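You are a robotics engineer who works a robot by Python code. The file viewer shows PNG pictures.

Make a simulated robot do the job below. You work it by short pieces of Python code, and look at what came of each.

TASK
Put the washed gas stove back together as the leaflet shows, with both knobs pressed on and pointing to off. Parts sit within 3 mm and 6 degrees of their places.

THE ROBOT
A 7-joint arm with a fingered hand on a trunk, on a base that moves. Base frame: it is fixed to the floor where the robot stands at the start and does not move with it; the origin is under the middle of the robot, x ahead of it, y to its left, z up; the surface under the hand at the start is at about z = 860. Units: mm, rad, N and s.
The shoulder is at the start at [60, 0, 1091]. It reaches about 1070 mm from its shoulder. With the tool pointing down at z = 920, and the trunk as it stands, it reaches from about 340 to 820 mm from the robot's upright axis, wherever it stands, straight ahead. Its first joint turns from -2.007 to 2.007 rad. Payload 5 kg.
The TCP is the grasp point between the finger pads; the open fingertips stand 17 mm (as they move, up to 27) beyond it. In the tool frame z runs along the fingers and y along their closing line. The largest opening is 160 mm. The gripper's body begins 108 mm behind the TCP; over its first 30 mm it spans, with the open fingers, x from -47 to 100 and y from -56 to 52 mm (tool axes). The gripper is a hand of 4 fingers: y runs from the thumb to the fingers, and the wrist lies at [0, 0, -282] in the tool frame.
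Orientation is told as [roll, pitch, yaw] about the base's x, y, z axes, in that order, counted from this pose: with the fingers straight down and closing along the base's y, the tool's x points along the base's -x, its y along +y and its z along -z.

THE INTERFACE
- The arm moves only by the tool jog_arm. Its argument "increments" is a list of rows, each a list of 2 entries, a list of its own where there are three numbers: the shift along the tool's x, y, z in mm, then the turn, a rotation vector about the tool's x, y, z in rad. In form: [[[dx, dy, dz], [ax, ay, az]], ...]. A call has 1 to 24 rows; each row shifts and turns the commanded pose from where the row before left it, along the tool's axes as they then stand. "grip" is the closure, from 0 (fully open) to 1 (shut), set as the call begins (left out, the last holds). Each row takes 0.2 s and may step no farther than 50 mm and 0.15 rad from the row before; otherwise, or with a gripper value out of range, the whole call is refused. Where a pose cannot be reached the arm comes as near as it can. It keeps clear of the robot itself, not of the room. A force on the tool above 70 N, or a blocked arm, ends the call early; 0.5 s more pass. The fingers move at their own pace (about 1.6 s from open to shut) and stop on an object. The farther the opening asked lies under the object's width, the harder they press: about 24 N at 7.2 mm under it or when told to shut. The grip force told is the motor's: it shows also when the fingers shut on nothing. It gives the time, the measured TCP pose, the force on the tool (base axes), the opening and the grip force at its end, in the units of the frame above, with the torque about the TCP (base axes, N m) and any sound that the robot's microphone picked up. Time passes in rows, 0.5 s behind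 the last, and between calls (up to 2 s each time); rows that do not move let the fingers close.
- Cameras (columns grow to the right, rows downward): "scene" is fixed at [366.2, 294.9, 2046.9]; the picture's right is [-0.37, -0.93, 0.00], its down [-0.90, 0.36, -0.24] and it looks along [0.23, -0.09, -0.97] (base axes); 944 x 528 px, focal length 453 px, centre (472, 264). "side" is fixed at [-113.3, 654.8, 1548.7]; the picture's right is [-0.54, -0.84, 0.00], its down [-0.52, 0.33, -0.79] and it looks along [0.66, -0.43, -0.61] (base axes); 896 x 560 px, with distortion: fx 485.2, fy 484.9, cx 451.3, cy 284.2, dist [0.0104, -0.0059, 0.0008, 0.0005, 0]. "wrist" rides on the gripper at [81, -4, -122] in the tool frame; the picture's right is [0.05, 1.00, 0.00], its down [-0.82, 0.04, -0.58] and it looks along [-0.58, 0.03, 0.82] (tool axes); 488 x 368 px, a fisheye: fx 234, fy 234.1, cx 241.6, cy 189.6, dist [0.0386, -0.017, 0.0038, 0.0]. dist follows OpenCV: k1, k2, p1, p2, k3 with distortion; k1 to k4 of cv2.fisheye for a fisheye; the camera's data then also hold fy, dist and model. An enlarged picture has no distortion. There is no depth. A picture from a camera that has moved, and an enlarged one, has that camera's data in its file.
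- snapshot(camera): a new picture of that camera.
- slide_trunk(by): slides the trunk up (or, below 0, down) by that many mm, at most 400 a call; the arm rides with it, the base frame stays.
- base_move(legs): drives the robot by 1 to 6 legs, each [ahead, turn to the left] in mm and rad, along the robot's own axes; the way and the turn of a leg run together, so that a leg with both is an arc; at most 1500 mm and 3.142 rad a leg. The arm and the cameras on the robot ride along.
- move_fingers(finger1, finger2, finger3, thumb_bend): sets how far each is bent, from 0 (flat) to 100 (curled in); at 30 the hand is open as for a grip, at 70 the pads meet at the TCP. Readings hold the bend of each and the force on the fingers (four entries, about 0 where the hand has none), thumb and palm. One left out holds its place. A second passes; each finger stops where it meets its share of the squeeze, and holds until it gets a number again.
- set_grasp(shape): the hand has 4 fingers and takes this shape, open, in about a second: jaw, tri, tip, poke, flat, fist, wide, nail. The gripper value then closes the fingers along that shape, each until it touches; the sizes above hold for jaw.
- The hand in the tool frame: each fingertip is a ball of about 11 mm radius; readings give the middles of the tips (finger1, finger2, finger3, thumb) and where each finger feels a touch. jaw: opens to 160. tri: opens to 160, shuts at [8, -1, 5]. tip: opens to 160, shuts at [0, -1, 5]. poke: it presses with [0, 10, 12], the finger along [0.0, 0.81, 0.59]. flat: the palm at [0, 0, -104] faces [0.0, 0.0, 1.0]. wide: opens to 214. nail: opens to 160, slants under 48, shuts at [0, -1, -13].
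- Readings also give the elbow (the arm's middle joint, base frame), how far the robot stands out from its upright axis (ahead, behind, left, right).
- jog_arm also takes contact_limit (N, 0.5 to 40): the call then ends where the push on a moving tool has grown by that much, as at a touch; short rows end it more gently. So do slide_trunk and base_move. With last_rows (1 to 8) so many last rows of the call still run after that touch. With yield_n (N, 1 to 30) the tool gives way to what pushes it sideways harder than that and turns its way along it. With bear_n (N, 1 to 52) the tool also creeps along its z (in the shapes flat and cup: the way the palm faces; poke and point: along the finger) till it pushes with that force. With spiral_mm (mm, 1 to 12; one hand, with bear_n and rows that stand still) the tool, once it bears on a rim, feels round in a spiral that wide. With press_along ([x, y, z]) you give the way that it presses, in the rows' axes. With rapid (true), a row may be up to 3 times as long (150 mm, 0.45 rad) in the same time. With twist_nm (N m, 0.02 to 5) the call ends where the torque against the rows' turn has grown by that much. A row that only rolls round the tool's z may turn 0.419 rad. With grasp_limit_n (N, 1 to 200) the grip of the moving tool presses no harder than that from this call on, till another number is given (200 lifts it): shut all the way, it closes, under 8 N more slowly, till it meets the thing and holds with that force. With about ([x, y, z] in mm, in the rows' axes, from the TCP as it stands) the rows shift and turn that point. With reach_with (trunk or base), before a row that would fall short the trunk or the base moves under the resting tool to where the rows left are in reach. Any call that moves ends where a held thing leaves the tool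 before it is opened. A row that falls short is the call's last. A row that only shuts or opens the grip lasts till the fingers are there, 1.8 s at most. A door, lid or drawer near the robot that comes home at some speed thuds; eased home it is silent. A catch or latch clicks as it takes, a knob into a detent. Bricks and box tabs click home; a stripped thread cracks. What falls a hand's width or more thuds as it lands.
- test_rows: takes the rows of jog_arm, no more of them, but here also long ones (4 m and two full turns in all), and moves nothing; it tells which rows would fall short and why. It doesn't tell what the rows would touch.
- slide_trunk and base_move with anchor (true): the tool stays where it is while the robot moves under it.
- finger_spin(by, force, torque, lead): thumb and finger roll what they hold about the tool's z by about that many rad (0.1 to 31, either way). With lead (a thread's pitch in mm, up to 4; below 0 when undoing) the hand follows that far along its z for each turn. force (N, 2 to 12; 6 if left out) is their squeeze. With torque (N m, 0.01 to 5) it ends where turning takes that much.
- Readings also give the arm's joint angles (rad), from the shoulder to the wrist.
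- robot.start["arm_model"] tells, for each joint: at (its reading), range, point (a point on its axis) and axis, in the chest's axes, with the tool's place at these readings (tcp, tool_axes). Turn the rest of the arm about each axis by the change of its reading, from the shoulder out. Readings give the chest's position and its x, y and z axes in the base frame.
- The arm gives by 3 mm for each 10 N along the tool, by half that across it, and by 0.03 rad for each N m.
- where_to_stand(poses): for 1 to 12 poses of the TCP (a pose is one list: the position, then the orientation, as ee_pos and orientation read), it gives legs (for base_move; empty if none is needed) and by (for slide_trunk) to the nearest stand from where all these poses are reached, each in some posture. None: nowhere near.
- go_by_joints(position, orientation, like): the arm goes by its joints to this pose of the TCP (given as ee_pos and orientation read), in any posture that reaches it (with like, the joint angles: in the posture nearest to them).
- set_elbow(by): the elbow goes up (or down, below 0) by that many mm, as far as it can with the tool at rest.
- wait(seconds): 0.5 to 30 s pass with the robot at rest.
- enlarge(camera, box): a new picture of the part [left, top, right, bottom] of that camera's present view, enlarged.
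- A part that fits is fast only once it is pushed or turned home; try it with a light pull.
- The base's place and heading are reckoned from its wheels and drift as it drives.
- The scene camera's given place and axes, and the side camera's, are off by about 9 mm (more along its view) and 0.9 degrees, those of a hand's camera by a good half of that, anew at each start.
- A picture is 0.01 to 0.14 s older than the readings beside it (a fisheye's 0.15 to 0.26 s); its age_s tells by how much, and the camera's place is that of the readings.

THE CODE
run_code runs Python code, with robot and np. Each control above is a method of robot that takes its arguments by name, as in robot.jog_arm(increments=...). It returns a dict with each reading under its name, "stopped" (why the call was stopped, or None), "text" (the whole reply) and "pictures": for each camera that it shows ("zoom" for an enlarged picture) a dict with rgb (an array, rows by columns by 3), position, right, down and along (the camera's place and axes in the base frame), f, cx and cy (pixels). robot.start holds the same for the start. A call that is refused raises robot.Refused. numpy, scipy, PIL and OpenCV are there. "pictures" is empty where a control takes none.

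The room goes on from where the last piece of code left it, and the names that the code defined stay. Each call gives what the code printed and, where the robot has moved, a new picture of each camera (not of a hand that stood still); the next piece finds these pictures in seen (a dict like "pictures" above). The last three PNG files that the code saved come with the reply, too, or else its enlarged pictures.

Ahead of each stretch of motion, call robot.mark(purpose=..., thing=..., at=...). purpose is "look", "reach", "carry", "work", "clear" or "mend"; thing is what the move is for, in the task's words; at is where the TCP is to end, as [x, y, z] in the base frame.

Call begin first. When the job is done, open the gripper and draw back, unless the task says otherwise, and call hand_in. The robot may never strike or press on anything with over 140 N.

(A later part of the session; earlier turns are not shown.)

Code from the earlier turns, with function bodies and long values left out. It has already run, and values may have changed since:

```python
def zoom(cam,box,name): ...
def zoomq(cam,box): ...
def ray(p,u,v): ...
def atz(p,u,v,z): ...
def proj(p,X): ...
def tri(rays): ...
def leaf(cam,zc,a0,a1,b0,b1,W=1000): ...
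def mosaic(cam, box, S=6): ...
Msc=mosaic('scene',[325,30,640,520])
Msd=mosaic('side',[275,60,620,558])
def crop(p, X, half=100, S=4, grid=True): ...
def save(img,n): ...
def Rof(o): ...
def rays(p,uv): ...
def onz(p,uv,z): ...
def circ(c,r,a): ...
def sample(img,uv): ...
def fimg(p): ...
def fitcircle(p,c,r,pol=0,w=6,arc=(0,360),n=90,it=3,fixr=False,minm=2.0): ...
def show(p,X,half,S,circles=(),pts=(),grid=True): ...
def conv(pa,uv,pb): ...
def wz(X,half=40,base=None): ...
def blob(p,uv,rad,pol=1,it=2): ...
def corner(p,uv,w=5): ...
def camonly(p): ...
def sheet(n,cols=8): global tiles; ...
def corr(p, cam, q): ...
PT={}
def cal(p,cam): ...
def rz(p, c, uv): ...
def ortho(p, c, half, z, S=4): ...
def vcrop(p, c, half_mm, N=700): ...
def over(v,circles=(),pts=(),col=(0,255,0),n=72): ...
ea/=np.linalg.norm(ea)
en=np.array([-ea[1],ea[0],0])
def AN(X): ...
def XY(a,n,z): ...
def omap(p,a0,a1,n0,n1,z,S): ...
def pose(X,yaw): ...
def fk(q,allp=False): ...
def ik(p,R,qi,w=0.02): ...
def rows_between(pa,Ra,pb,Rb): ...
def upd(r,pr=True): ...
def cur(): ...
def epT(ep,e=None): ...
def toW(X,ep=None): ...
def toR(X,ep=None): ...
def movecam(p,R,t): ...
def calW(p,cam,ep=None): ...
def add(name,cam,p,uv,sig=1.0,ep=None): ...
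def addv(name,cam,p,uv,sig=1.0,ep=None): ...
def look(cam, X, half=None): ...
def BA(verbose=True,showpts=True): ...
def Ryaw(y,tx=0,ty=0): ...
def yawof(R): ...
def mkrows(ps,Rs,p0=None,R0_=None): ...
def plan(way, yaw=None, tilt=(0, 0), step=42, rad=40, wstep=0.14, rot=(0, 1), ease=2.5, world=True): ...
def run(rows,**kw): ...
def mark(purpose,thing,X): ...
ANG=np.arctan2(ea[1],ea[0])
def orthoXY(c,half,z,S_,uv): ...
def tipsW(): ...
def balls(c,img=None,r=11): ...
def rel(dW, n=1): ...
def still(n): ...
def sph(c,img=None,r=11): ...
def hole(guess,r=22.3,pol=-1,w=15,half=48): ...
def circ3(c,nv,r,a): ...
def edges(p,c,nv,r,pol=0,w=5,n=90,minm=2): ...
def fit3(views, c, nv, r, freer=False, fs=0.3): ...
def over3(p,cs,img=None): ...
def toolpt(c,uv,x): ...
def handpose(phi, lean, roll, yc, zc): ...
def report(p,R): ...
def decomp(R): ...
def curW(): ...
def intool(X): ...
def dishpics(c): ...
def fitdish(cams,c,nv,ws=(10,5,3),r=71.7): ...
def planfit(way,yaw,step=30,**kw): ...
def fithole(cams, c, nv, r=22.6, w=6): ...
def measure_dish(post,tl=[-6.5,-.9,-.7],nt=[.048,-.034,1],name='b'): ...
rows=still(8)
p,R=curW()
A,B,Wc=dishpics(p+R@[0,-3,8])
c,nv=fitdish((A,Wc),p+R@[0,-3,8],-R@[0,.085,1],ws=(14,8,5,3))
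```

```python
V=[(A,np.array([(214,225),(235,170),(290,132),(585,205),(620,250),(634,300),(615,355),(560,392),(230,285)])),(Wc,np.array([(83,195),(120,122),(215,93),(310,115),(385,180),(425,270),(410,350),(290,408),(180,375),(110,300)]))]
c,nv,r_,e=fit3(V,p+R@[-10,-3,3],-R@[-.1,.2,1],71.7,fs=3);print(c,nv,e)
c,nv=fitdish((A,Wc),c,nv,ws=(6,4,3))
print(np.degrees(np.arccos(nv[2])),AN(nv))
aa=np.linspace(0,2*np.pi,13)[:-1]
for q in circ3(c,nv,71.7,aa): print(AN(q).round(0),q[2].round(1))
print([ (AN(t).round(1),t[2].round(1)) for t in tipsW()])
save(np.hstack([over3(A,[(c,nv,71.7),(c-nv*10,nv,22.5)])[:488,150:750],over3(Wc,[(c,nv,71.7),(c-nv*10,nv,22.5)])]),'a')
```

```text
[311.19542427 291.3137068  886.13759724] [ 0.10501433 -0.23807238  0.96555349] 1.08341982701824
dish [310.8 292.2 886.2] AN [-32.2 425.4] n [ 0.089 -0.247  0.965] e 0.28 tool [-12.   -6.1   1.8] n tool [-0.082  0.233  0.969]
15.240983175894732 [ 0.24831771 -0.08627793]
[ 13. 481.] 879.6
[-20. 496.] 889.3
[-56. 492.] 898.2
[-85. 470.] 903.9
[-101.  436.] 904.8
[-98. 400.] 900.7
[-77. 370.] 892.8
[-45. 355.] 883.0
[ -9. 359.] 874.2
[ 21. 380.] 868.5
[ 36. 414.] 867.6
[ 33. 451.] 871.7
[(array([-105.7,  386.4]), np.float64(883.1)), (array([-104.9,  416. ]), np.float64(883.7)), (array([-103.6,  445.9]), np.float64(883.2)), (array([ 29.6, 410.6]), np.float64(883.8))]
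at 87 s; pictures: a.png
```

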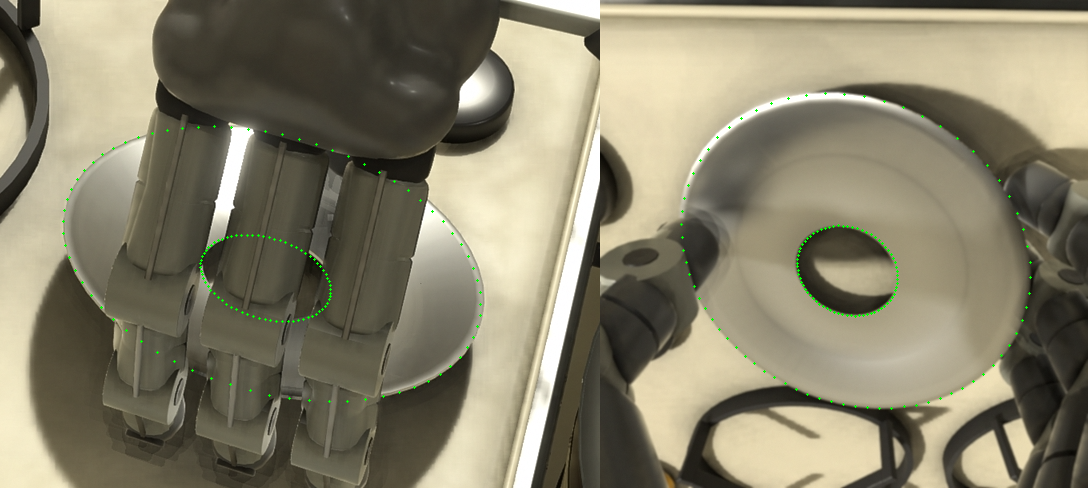

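```python
p,R=curW()
yawPush=np.radians(198)+ANG-np.pi/2; tiltPush=(-0.04,0)
TH=np.array([0.2,-67.5,4.8])
def tcp_for_thumb(X,yaw=yawPush,tilt=tiltPush): return np.array(X)-Ryaw(yaw,*tilt)@TH
way=[p-ea*20+[0,0,3],p-ea*26+[0,0,20],tcp_for_thumb(XY(-15,492,897))]
mark('mend','second drip dish',way[-1])
rows=plan(way,yawPush,tilt=tiltPush,step=9,rad=10,ease=2,rot=(.35,1));print(len(rows))
r=run(rows)
def flatdish(guess,z=874.8):
    A,B,Wc=dishpics(guess)
    return A,B,Wc
A,B,Wc=dishpics(XY(-38,425,875))
save(np.hstack([A['rgb'][:488,150:750],Wc['rgb']]),'a')
```

```text
12
stopped: None | pos [332.0, 368.3, 901.4] ori [0.039, 0.003, 0.982] F [-0.4, -0.1, 0.0] T [-0.03, 0.01, 0.03] w 111.9 gf 0.2
  world [319.3 357.2 901.4] aim err [ 2.  -0.3 -3.1] tips [[29.6, 65.7, 6.5], [-0.3, 66.5, 5.8], [-29.9, 65.9, 6.1], [-0.7, -68.9, 4.3]] ff [0.0, 0.0, 0.0, 0.0, 0.1, 0.0]
   joints allow a turn about the tool's z of [5.236, -2.094]
at 90 s; pictures: scene, wrist, side, a.png
```

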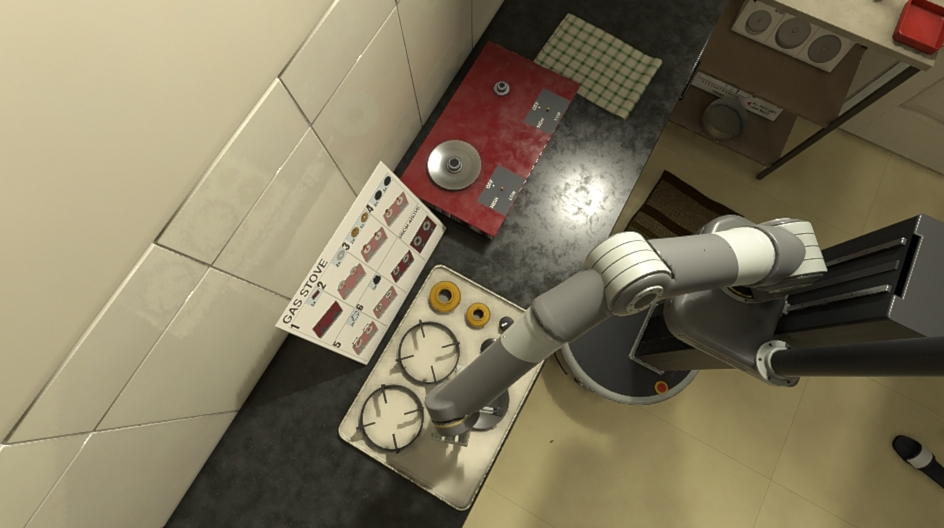

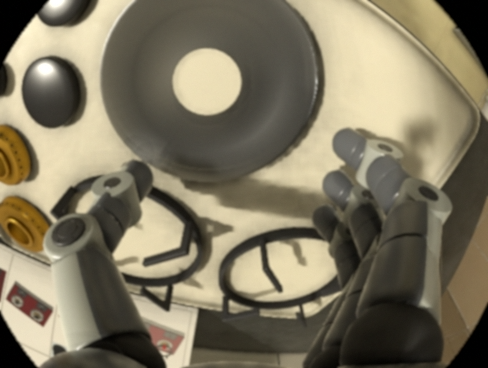

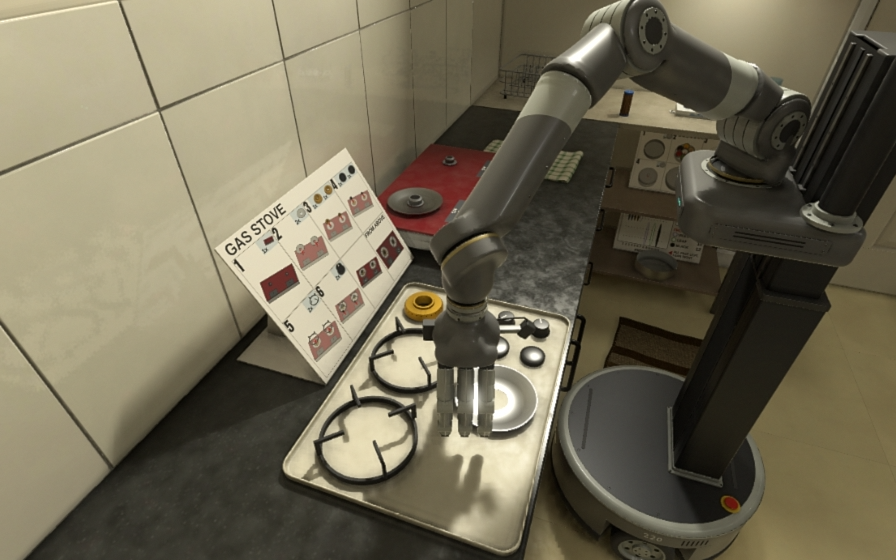

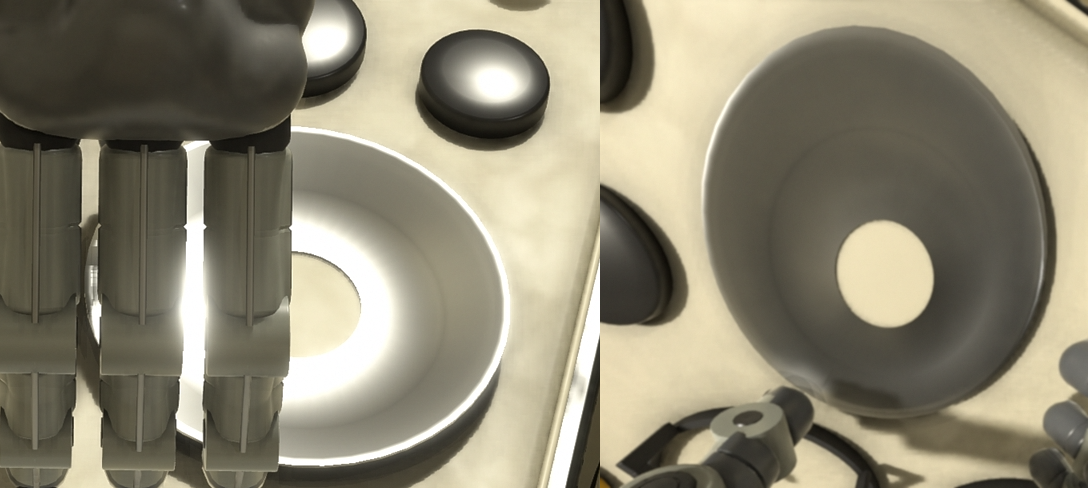

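```python
g=atz(Wc,285,273,865)
c,nv=fitdish((A,Wc),g+[0,0,9.8],np.array([0,0,1.]),ws=(6,4,3))
print([ (AN(t).round(1),t[2].round(1)) for t in tipsW()])
Csd=cal(Msd,'side');Csc=cal(Msc,'scene')
ims=[np.vstack([omap(Csc,-130,10,315,365,z,5),omap(Csd,-130,10,315,365,z,5)]) for z in (873.3,)]
save(np.hstack(ims),'a')
```

```text
dish [307.9 298.4 875. ] AN [-38.9 427. ] n [-0.027 -0.028  0.999] e 0.24 tool [ 55.4 -23.6  25.7] n tool [-0.041 -0.046  0.998]
[(array([-131.1,  424.2]), np.float64(897.6)), (array([-141.1,  452.4]), np.float64(898.2)), (array([-149.7,  480.8]), np.float64(897.8)), (array([-12.5, 494.7]), np.float64(894.4))]
at 90 s; pictures: a.png
```

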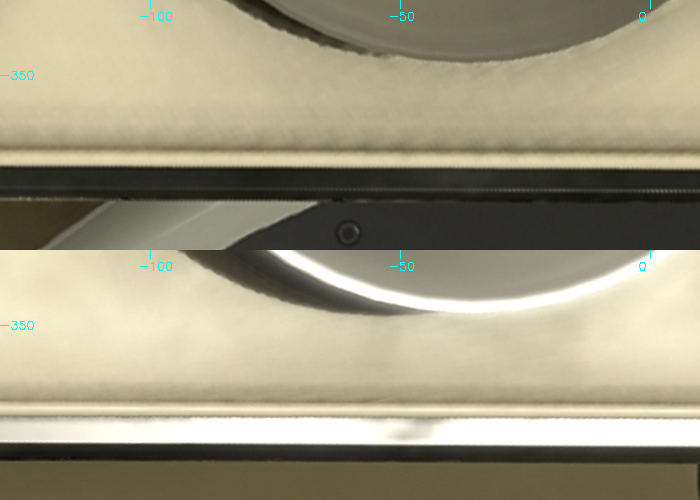

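```python
F=fitcircle(Wc,[*c[:2],865],22.6,-1,w=6);print(AN(F['c']),F['r'])
cc=AN(F['c'])
th=tipsW()[3];tg=XY(cc[0]+78*np.cos(np.radians(72)),cc[1]+78*np.sin(np.radians(72)),881.8)
d=tg-th;print(d)
rows=rel([d[0],d[1],-3],2)+rel([0,0,d[2]+3],4)
r=run(rows,contact_limit=3)
print([ (AN(t).round(1),t[2].round(1)) for t in tipsW()])
A,B,Wc=dishpics(c)
c,nv=fitdish((A,Wc),c,np.array([0,0,1.]),ws=(14,8,5,3));print(AN(nv))
save(np.hstack([over3(A,[(c,nv,71.7),(c-nv*10,nv,22.5)])[:488,150:750],over3(Wc,[(c,nv,71.7),(c-nv*10,nv,22.5)])]),'a')
```

```text
[-39.30125266 428.21178902] 22.565079214645333
[  4.27845603   6.96540998 -12.61478229]
stopped: None | pos [335.7, 374.7, 890.9] ori [0.039, 0.003, 0.981] F [0.9, -0.1, -0.3] T [0.05, -0.03, 0.03] w 111.9 gf 0.1
  world [322.9 363.7 890.9] aim err [ 3.7  6.4 -0.9] tips [[29.6, 65.7, 6.5], [-0.3, 66.5, 5.8], [-29.9, 65.9, 6.1], [-0.7, -68.9, 4.3]] ff [0.1, 0.0, 0.0, 0.1, 0.7, 0.0]
   touch [None, None, None, [7.0, -65.8, 12.7]]
   joints allow a turn about the tool's z of [5.061, -2.094]
[(array([-133.9,  431.2]), np.float64(887.1)), (array([-143.8,  459.4]), np.float64(887.7)), (array([-152.4,  487.7]), np.float64(887.3)), (array([-15.2, 501.5]), np.float64(883.9))]
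dish [306.7 299.6 875.6] AN [-40.6 426.8] n [ 0.005 -0.016  1.   ] e 0.39 tool [ 62.5 -22.   14.6] n tool [-0.014 -0.026  1.   ]
[ 0.01578184 -0.00647108]
at 92 s; pictures: scene, wrist, side, a.png
```

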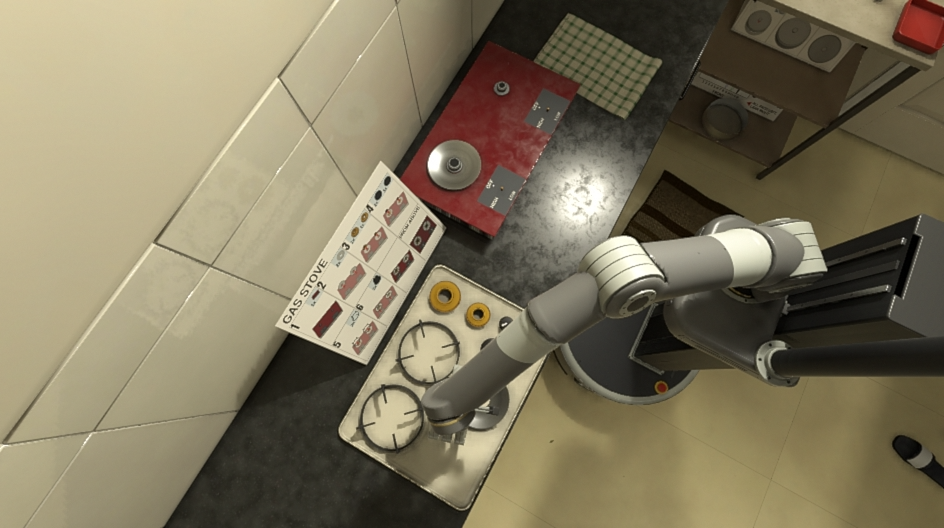

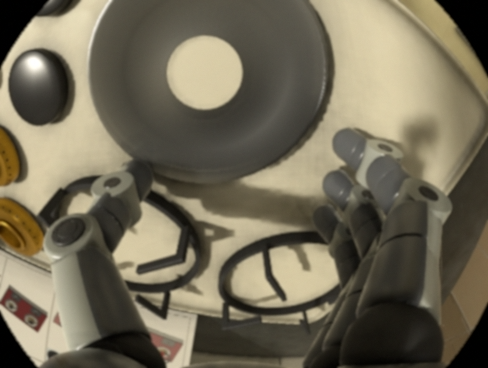

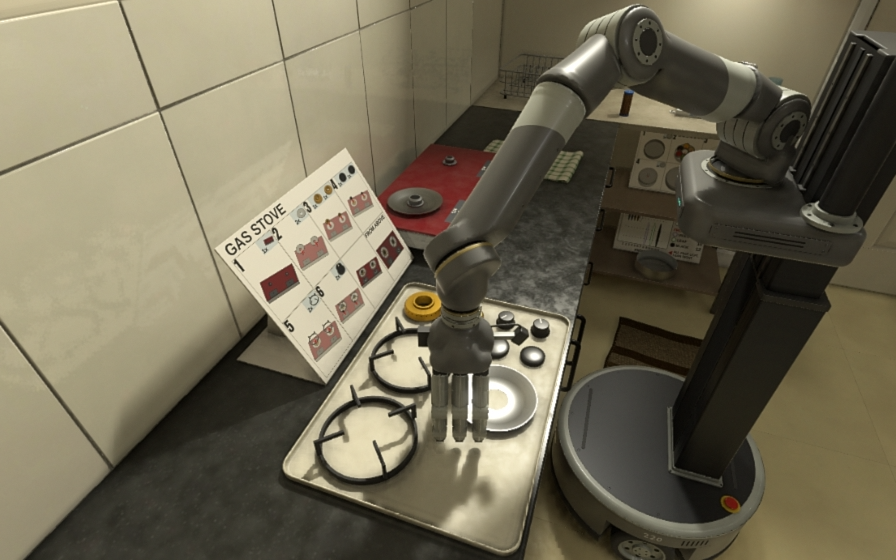

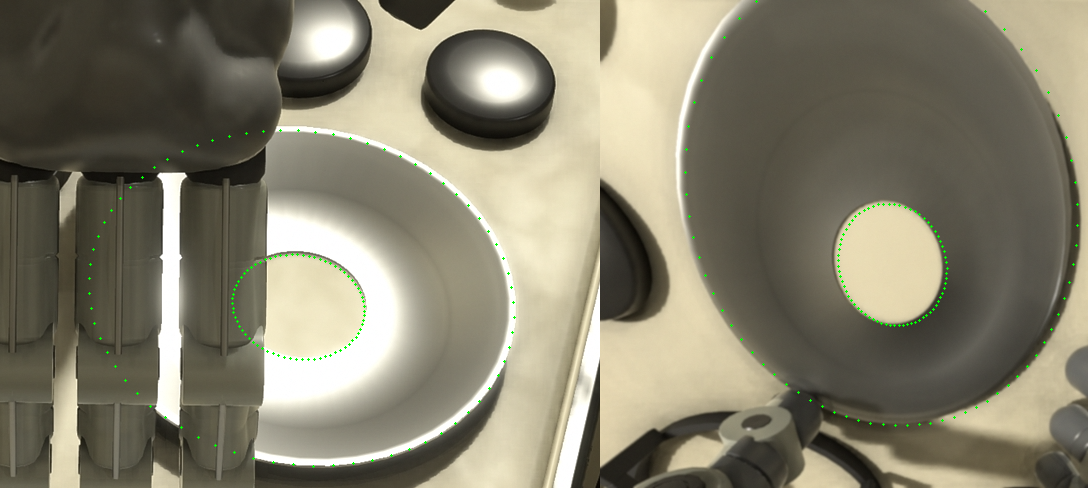

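```python
u=-(np.cos(np.radians(72))*ea+np.sin(np.radians(72))*en)
r=run(rel(u*1+[0,0,-2.4],1)+rel(u*6,2),contact_limit=4)
print([ (AN(t).round(1),t[2].round(1)) for t in tipsW()])
A,B,Wc=dishpics(c+u*7)
save(np.hstack([A['rgb'][:488,150:850],Wc['rgb']]),'a')
```

```text
stopped: None | pos [329.0, 372.2, 887.5] ori [0.036, 0.001, 0.983] F [1.1, 0.1, 0.1] T [-0.06, -0.07, 0.04] w 111.5 gf 0.0
  world [316.2 361.1 887.5] aim err [-1.1 -0.4 -3.4] tips [[29.6, 65.7, 6.5], [-0.3, 66.5, 5.8], [-29.9, 65.9, 6.1], [-0.7, -68.9, 4.3]] ff [0.0, 0.0, 0.0, 0.1, 1.8, 0.0]
   touch [None, None, None, [7.8, -63.4, 11.3]]
   joints allow a turn about the tool's z of [5.061, -2.094]
[(array([-135.9,  424.3]), np.float64(883.4)), (array([-145.9,  452.4]), np.float64(884.1)), (array([-154.6,  480.8]), np.float64(883.7)), (array([-17.4, 494.8]), np.float64(880.7))]
at 93 s; pictures: scene, wrist, side, a.png
```

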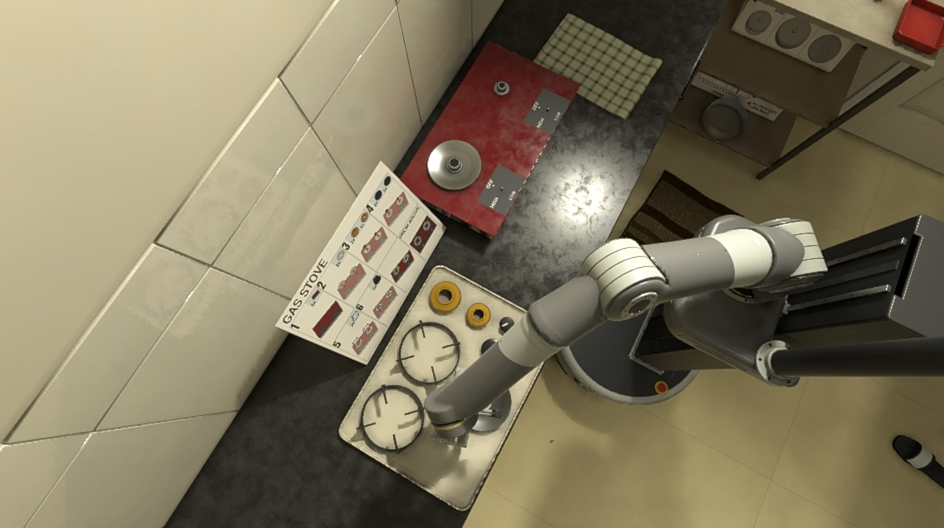

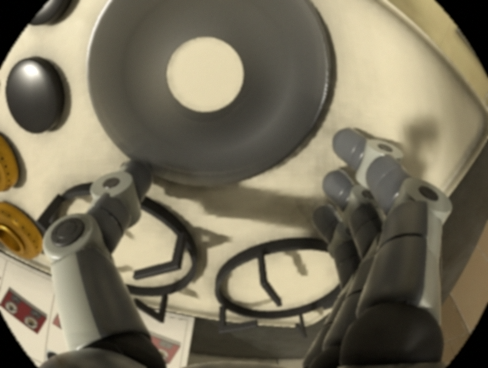

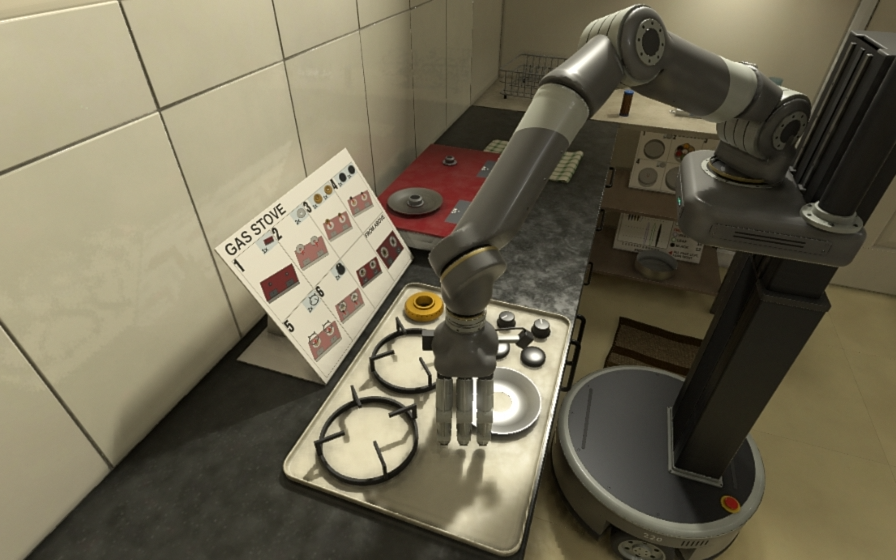

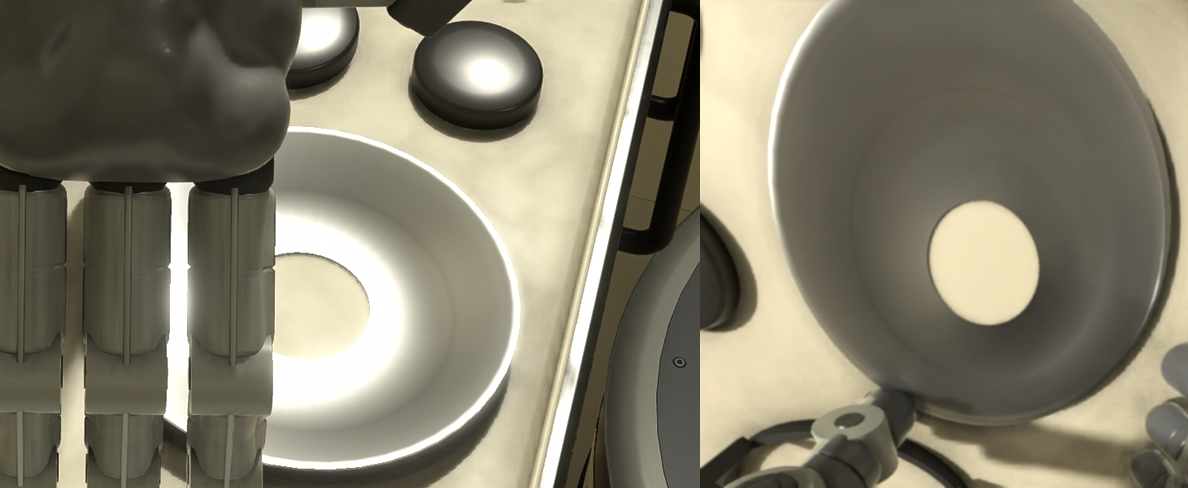

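```python
F=fitcircle(Wc,atz(Wc,284,262,865),22.6,-1,w=6);print(AN(F['c']),F['r'])
r=run(rel(u*22,8),contact_limit=3)
print([ (AN(t).round(1),t[2].round(1)) for t in tipsW()])
A,B,Wc=dishpics(F['c']+u*20+[0,0,10])
save(np.hstack([A['rgb'][:488,150:850],Wc['rgb']]),'a')
```

```text
[-42.04802325 420.153215  ] 22.447309499039058
stopped: None | pos [309.7, 366.4, 887.4] ori [0.039, 0.001, 0.982] F [1.1, 0.1, 1.3] T [-0.03, -0.08, 0.02] w 111.5 gf 0.0
  world [297.  355.1 887.4] aim err [ 1.3  1.8 -0.1] tips [[29.6, 65.7, 6.5], [-0.3, 66.5, 5.8], [-29.9, 65.9, 6.1], [0.4, -68.8, 5.0]] ff [0.0, 0.1, 0.0, 0.0, 1.2, 0.1]
   touch [None, None, None, [8.0, -62.2, 10.3]]
   joints allow a turn about the tool's z of [5.061, -2.269]
[(array([-143.4,  405.6]), np.float64(883.5)), (array([-153.4,  433.7]), np.float64(884.2)), (array([-162. ,  462.1]), np.float64(883.8)), (array([-24.6, 474.9]), np.float64(879.7))]
at 95 s; pictures: scene, wrist, side, a.png
```

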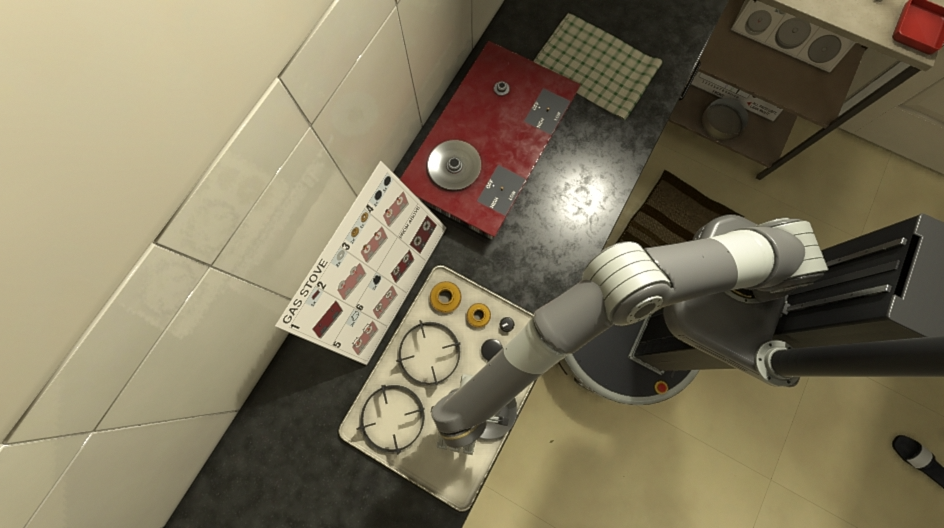

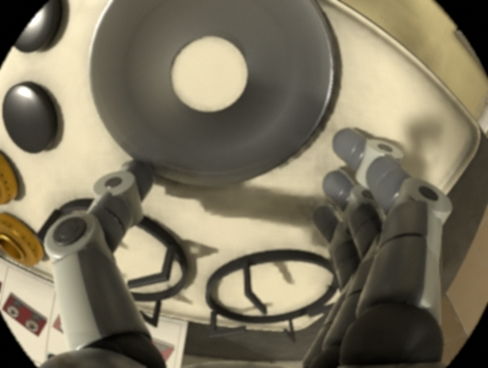

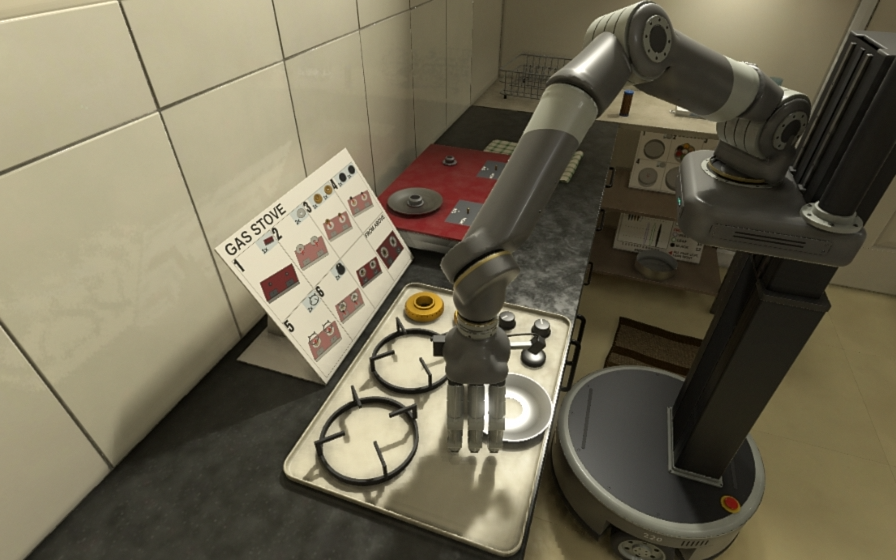

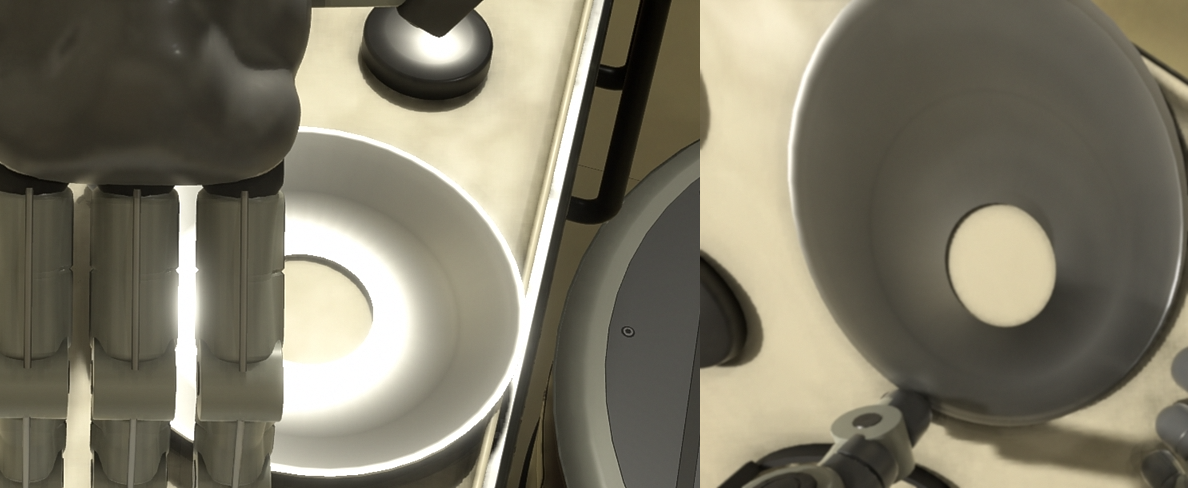

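```python
c,nv=fitdish((A,Wc),atz(Wc,302,265,866)+[0,0,10],np.array([0,0,1.])-.02*en,ws=(10,6,4,3));print(AN(nv))
r=run(rel(-ea*13-en*19,8),contact_limit=3)
print([ (AN(t).round(1),t[2].round(1)) for t in tipsW()])
g=c-ea*8-en*20+[0,0,4]
A,B,Wc=dishpics(g)
c,nv=fitdish((A,B,Wc),g,np.array([0,0,1.])+.1*en,ws=(14,10,6,4,3));print(AN(nv))
save(np.hstack([over3(A,[(c,nv,71.7),(c-nv*10,nv,22.5)])[:488,150:850],over3(Wc,[(c,nv,71.7),(c-nv*10,nv,22.5)])]),'a')
```

```text
dish [279.1 290.7 875.1] AN [-51.  399.8] n [ 0.013 -0.013  1.   ] e 0.21 tool [ 63.7 -20.6  11.5] n tool [-0.004 -0.021  1.   ]
[0.01808563 0.00234244]
stopped: None | pos [287.5, 363.1, 888.3] ori [0.037, 0.001, 0.985] F [2.2, 0.7, 0.8] T [-0.04, -0.09, 0.07] w 111.5 gf 0.1
  world [274.8 351.5 888.3] aim err [ 0.8 -1.8  0.9] tips [[29.6, 65.7, 6.5], [-0.3, 66.5, 5.8], [-29.9, 65.9, 6.1], [0.5, -68.4, 4.5]] ff [0.1, 0.1, 0.1, 0.0, 2.1, 0.0]
   touch [None, None, None, [5.5, -65.0, 12.9]]
   joints allow a turn about the tool's z of [5.061, -2.269]
[(array([-154.4,  385.9]), np.float64(884.3)), (array([-164.4,  414.1]), np.float64(885.0)), (array([-173.1,  442.4]), np.float64(884.6)), (array([-36.1, 455.4]), np.float64(881.3))]
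dish [258.4 292.5 879.8] AN [-65.4 384.8] n [ 0.064 -0.016  0.998] e 0.34 tool [ 58.5 -18.6   7.8] n tool [0.02  0.026 0.999]
[0.05295765 0.03988038]
at 97 s; pictures: scene, wrist, side, a.png
```

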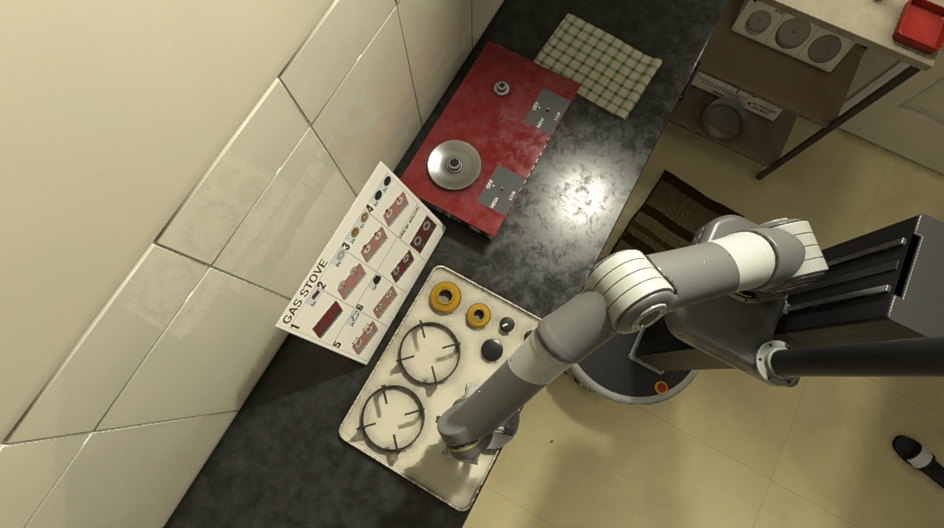

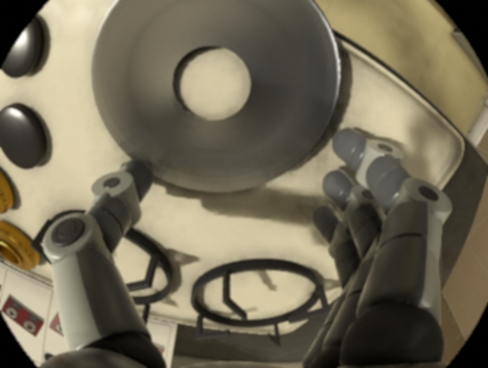

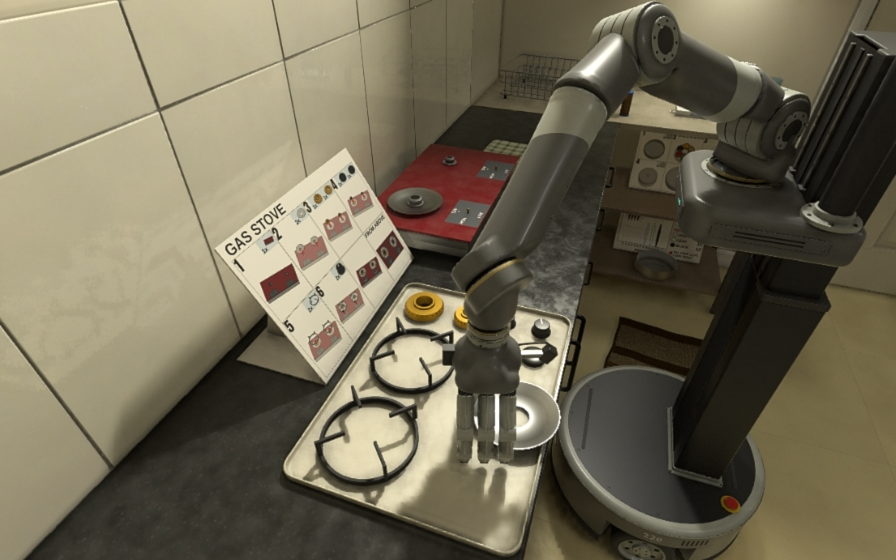

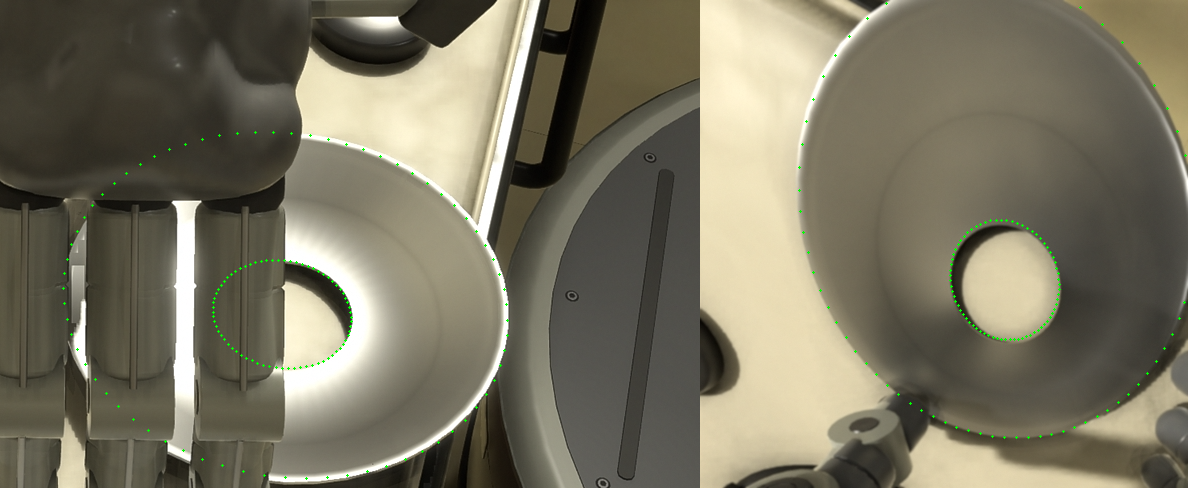

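```python
r=run(rel(-ea*3-en*8+[0,0,-1.5],4),contact_limit=3)
print([ (AN(t).round(1),t[2].round(1)) for t in tipsW()])
g=c-ea*3-en*8+[0,0,1]
A,B,Wc=dishpics(g)
c,nv=fitdish((A,B,Wc),g,np.array([0,0,1.])+.1*en,ws=(14,10,6,4,3));print(AN(nv))
save(np.hstack([over3(A,[(c,nv,71.7),(c-nv*10,nv,22.5)])[:488,150:850],over3(Wc,[(c,nv,71.7),(c-nv*10,nv,22.5)])]),'a')
b=calW(look('scene',XY(110,500,875),60),'scene')
save(over(b,[(PT['bB'],18.4),(PT['bS'],14.5)],[PT[k] for k in PT if k[:2] in('s1','m1','m2')]),'b')
```

```text
stopped: stopped in row 4: the force on the tool changed by as much as was asked; the commanded pose now lies on the row's line, as far along as the tool got | pos [282.5, 362.5, 891.0] ori [0.03, 0.0, 0.989] F [0.9, -1.1, 2.7] T [-0.09, -0.18, 0.02] w 111.0 gf 0.0
  world [269.8 350.9 891. ] aim err [3.1 2.  4.2] tips [[29.6, 65.7, 6.5], [-0.3, 66.5, 5.8], [-29.9, 65.9, 6.1], [0.0, -67.2, 3.7]] ff [0.1, 0.1, 0.0, 0.0, 3.3, 0.0]
   touch [None, None, None, [2.7, -67.0, 13.8]]
   joints allow a turn about the tool's z of [5.061, -2.269]
   stopped in row 4 the force on the tool changed by as much as was asked; the commanded pose now lies on the row's line, as far along as the tool got
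[(array([-156.8,  381.4]), np.float64(886.5)), (array([-167. ,  409.5]), np.float64(887.2)), (array([-175.8,  437.8]), np.float64(886.9)), (array([-40. , 451.5]), np.float64(885.3))]
dish [252.8 296.3 884. ] AN [-71.8 382.8] n [0.031 0.044 0.999] e 0.48 tool [ 55.1 -15.4   6.6] n tool [ 0.053 -0.027  0.998]
[-0.01450133  0.05145553]
at 98 s; pictures: scene, wrist, side, a.png, b.png
```

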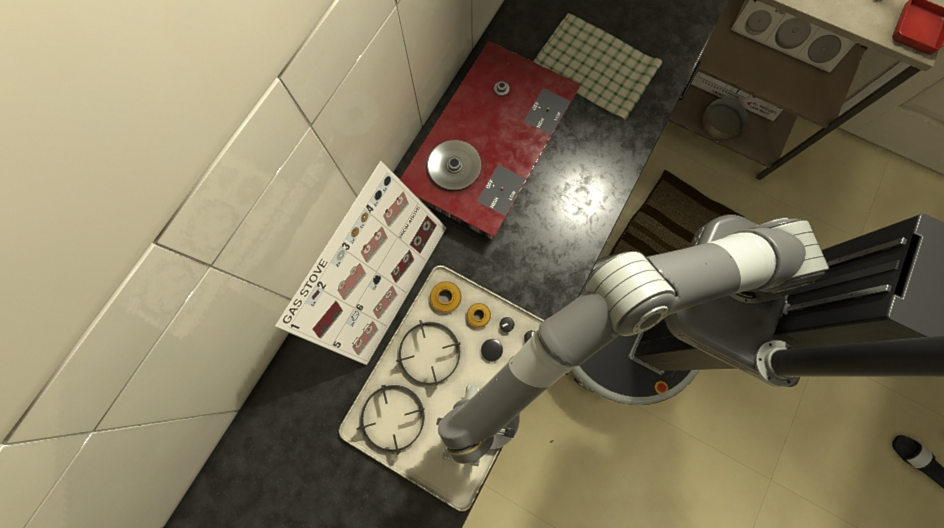

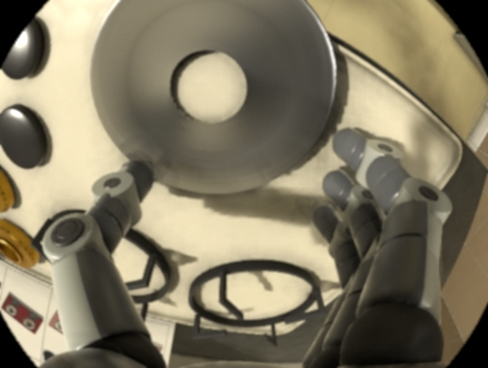

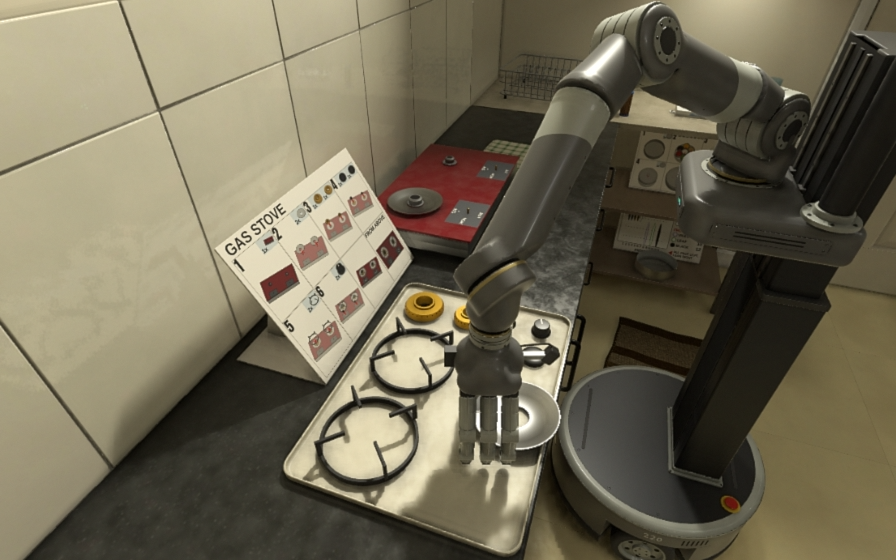

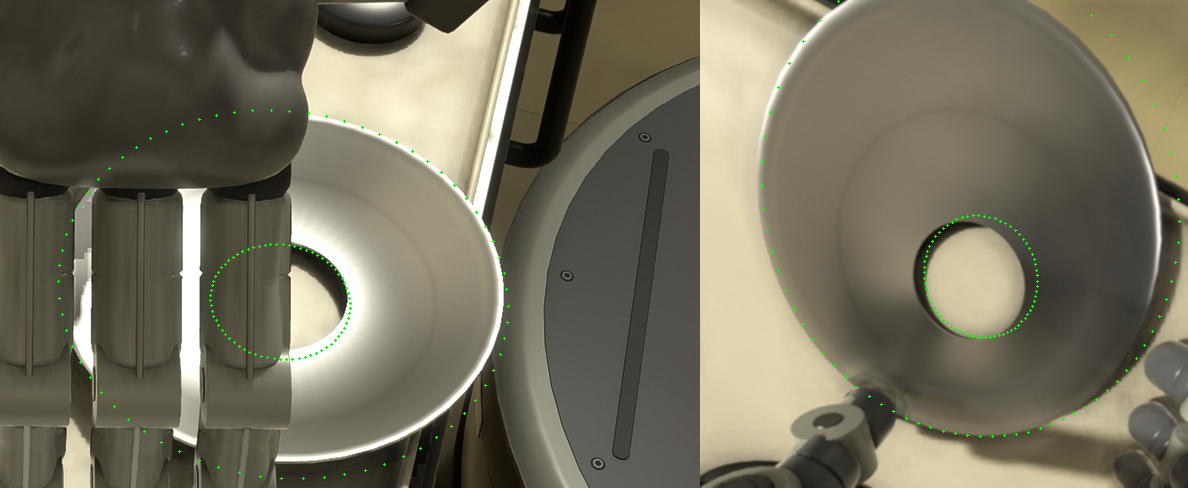

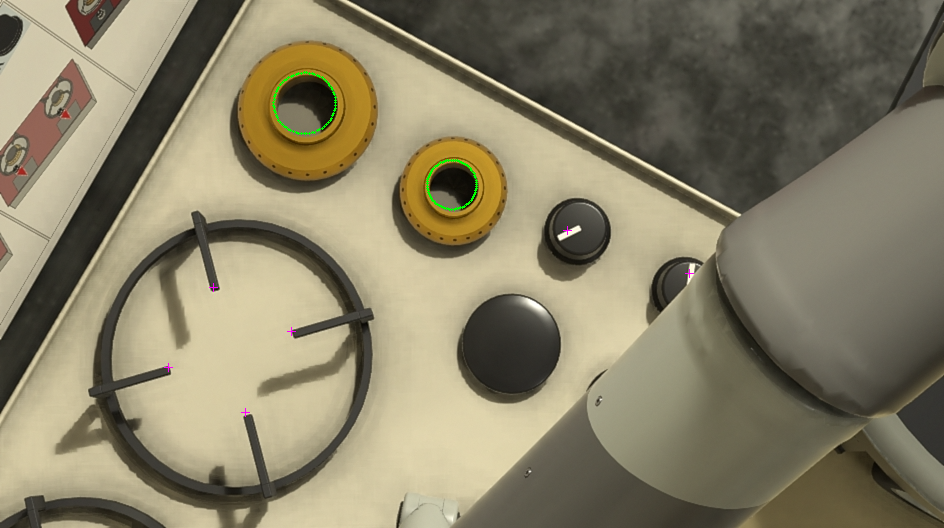

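```python
p,R=curW();yawD1=np.radians(178)+ANG-np.pi/2
tg=XY(-67,384,912)
mark('reach','second drip dish',XY(-67,384,880))
rows=plan([p+[0,0,22],tg],yawD1,tilt=(-0.01,0),step=14,rad=14,ease=1.5,rot=(.2,1));print(len(rows))
r=run(rows[:2]+rows[2:],grip=0.03)
A,B,Wc=dishpics(XY(-67,384,880))
save(np.hstack([A['rgb'][:488,150:850],Wc['rgb']]),'a')
```

```text
7
stopped: None | pos [269.0, 304.8, 907.7] ori [0.023, -0.002, 0.622] F [-0.3, 0.0, 1.0] T [0.02, -0.03, 0.0] w 153.8 gf 0.1
  world [257.  293.  907.7] aim err [ 0.2 -0.2 -4.3] tips [[30.4, 87.6, 6.1], [-0.5, 89.3, 6.5], [-30.0, 88.0, 6.1], [0.1, -90.3, 3.6]] ff [0.1, 0.0, 0.1, 0.1, 0.1, 0.1]
   joints allow a turn about the tool's z of [4.887, -2.793]
at 100 s; pictures: scene, wrist, side, a.png
```

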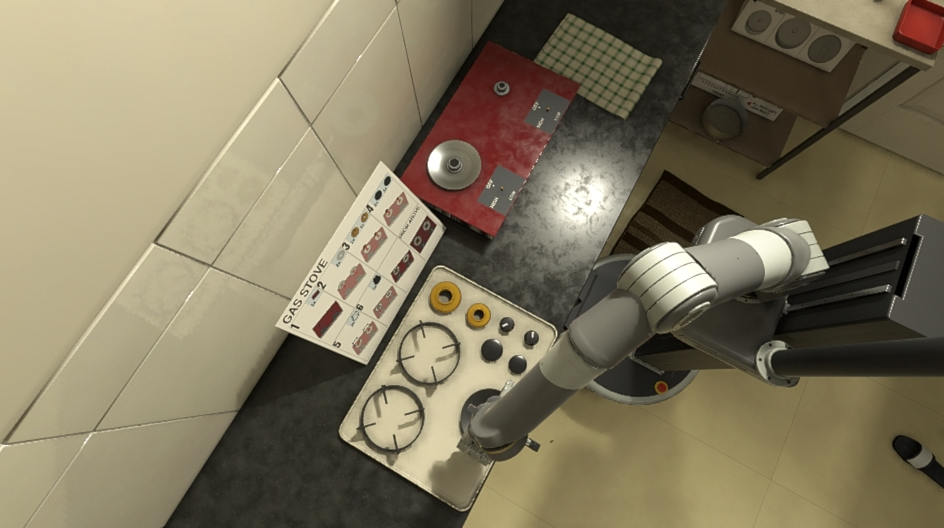

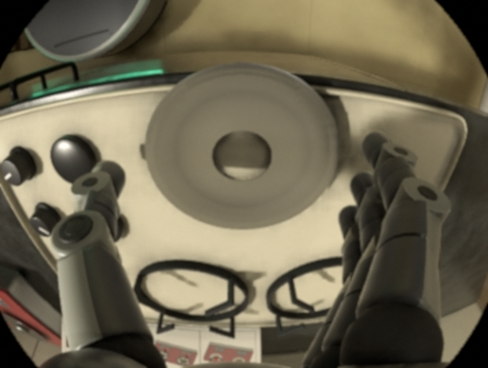

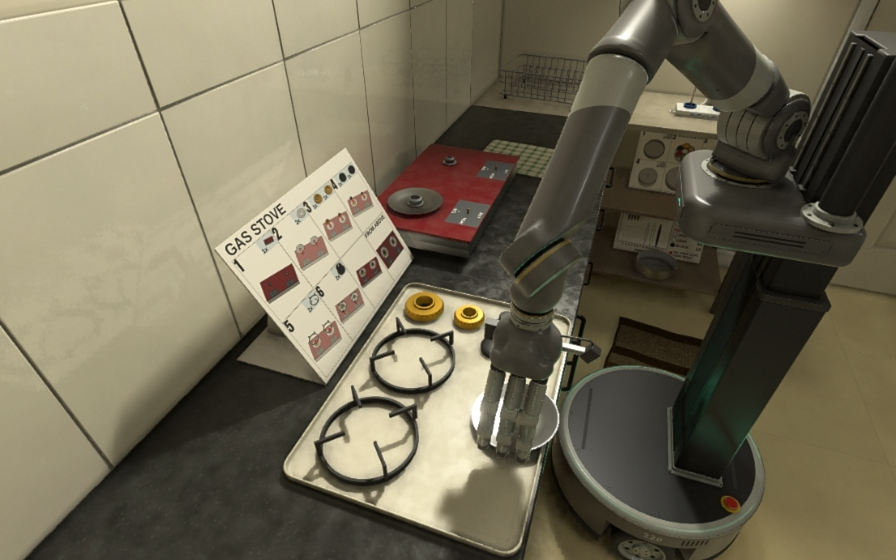

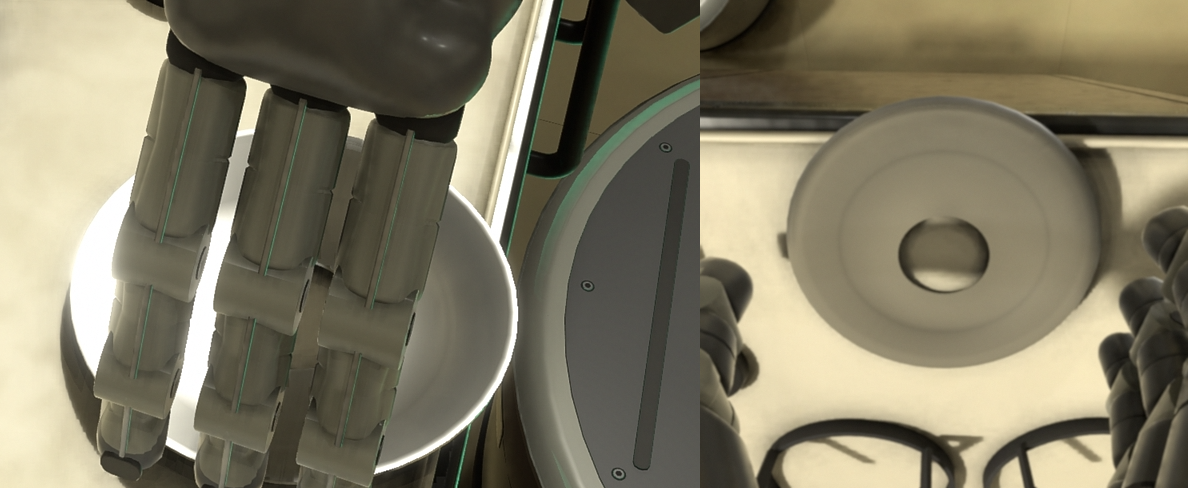

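```python
c,nv=fitdish((A,B,Wc),XY(-67,386,878.5),np.array([0,0,1.])+.08*en,ws=(8,5,4,3));print(AN(nv))
c2,nv2=fitdish((A,Wc),c,nv,ws=(4,3));print(AN(nv2))
Wh=calW(look('wrist',c-nv*10,45),'wrist')
h,hr=fithole((Wh,),c-nv*10,nv) if False else (None,None)
F=fitcircle(Wh,c-nv*10,22.6,0,w=10);print(AN(F['c']),F['r'],F['c'][2])
save(np.hstack([over3(A,[(c,nv,71.7),(c-nv*10,nv,22.5)])[:528,150:750],over3(B,[(c,nv,71.7),(c-nv*10,nv,22.5)])[:528,170:770]]),'a')
save(np.hstack([over3(Wc,[(c,nv,71.7),(c-nv*10,nv,22.5)]),over3(Wh,[(c-nv*10,nv,22.5)])]),'b')
```

```text
dish [257.4 296.7 879.5] AN [-69.3 386.6] n [0.05  0.047 0.998] e 0.32 tool [-2.5  2.1 28.3] n tool [ 0.07  -0.032  0.997]
[-0.00582008  0.06833034]
dish [257.3 296.7 879.8] AN [-69.3 386.5] n [0.049 0.051 0.997] e 0.32 tool [-2.3  2.1 28. ] n tool [ 0.072 -0.035  0.997]
[-0.00886658  0.07051939]
[-68.21902206 385.04441019] 21.63423410005708 869.5309647122785
at 100 s; pictures: a.png, b.png
```

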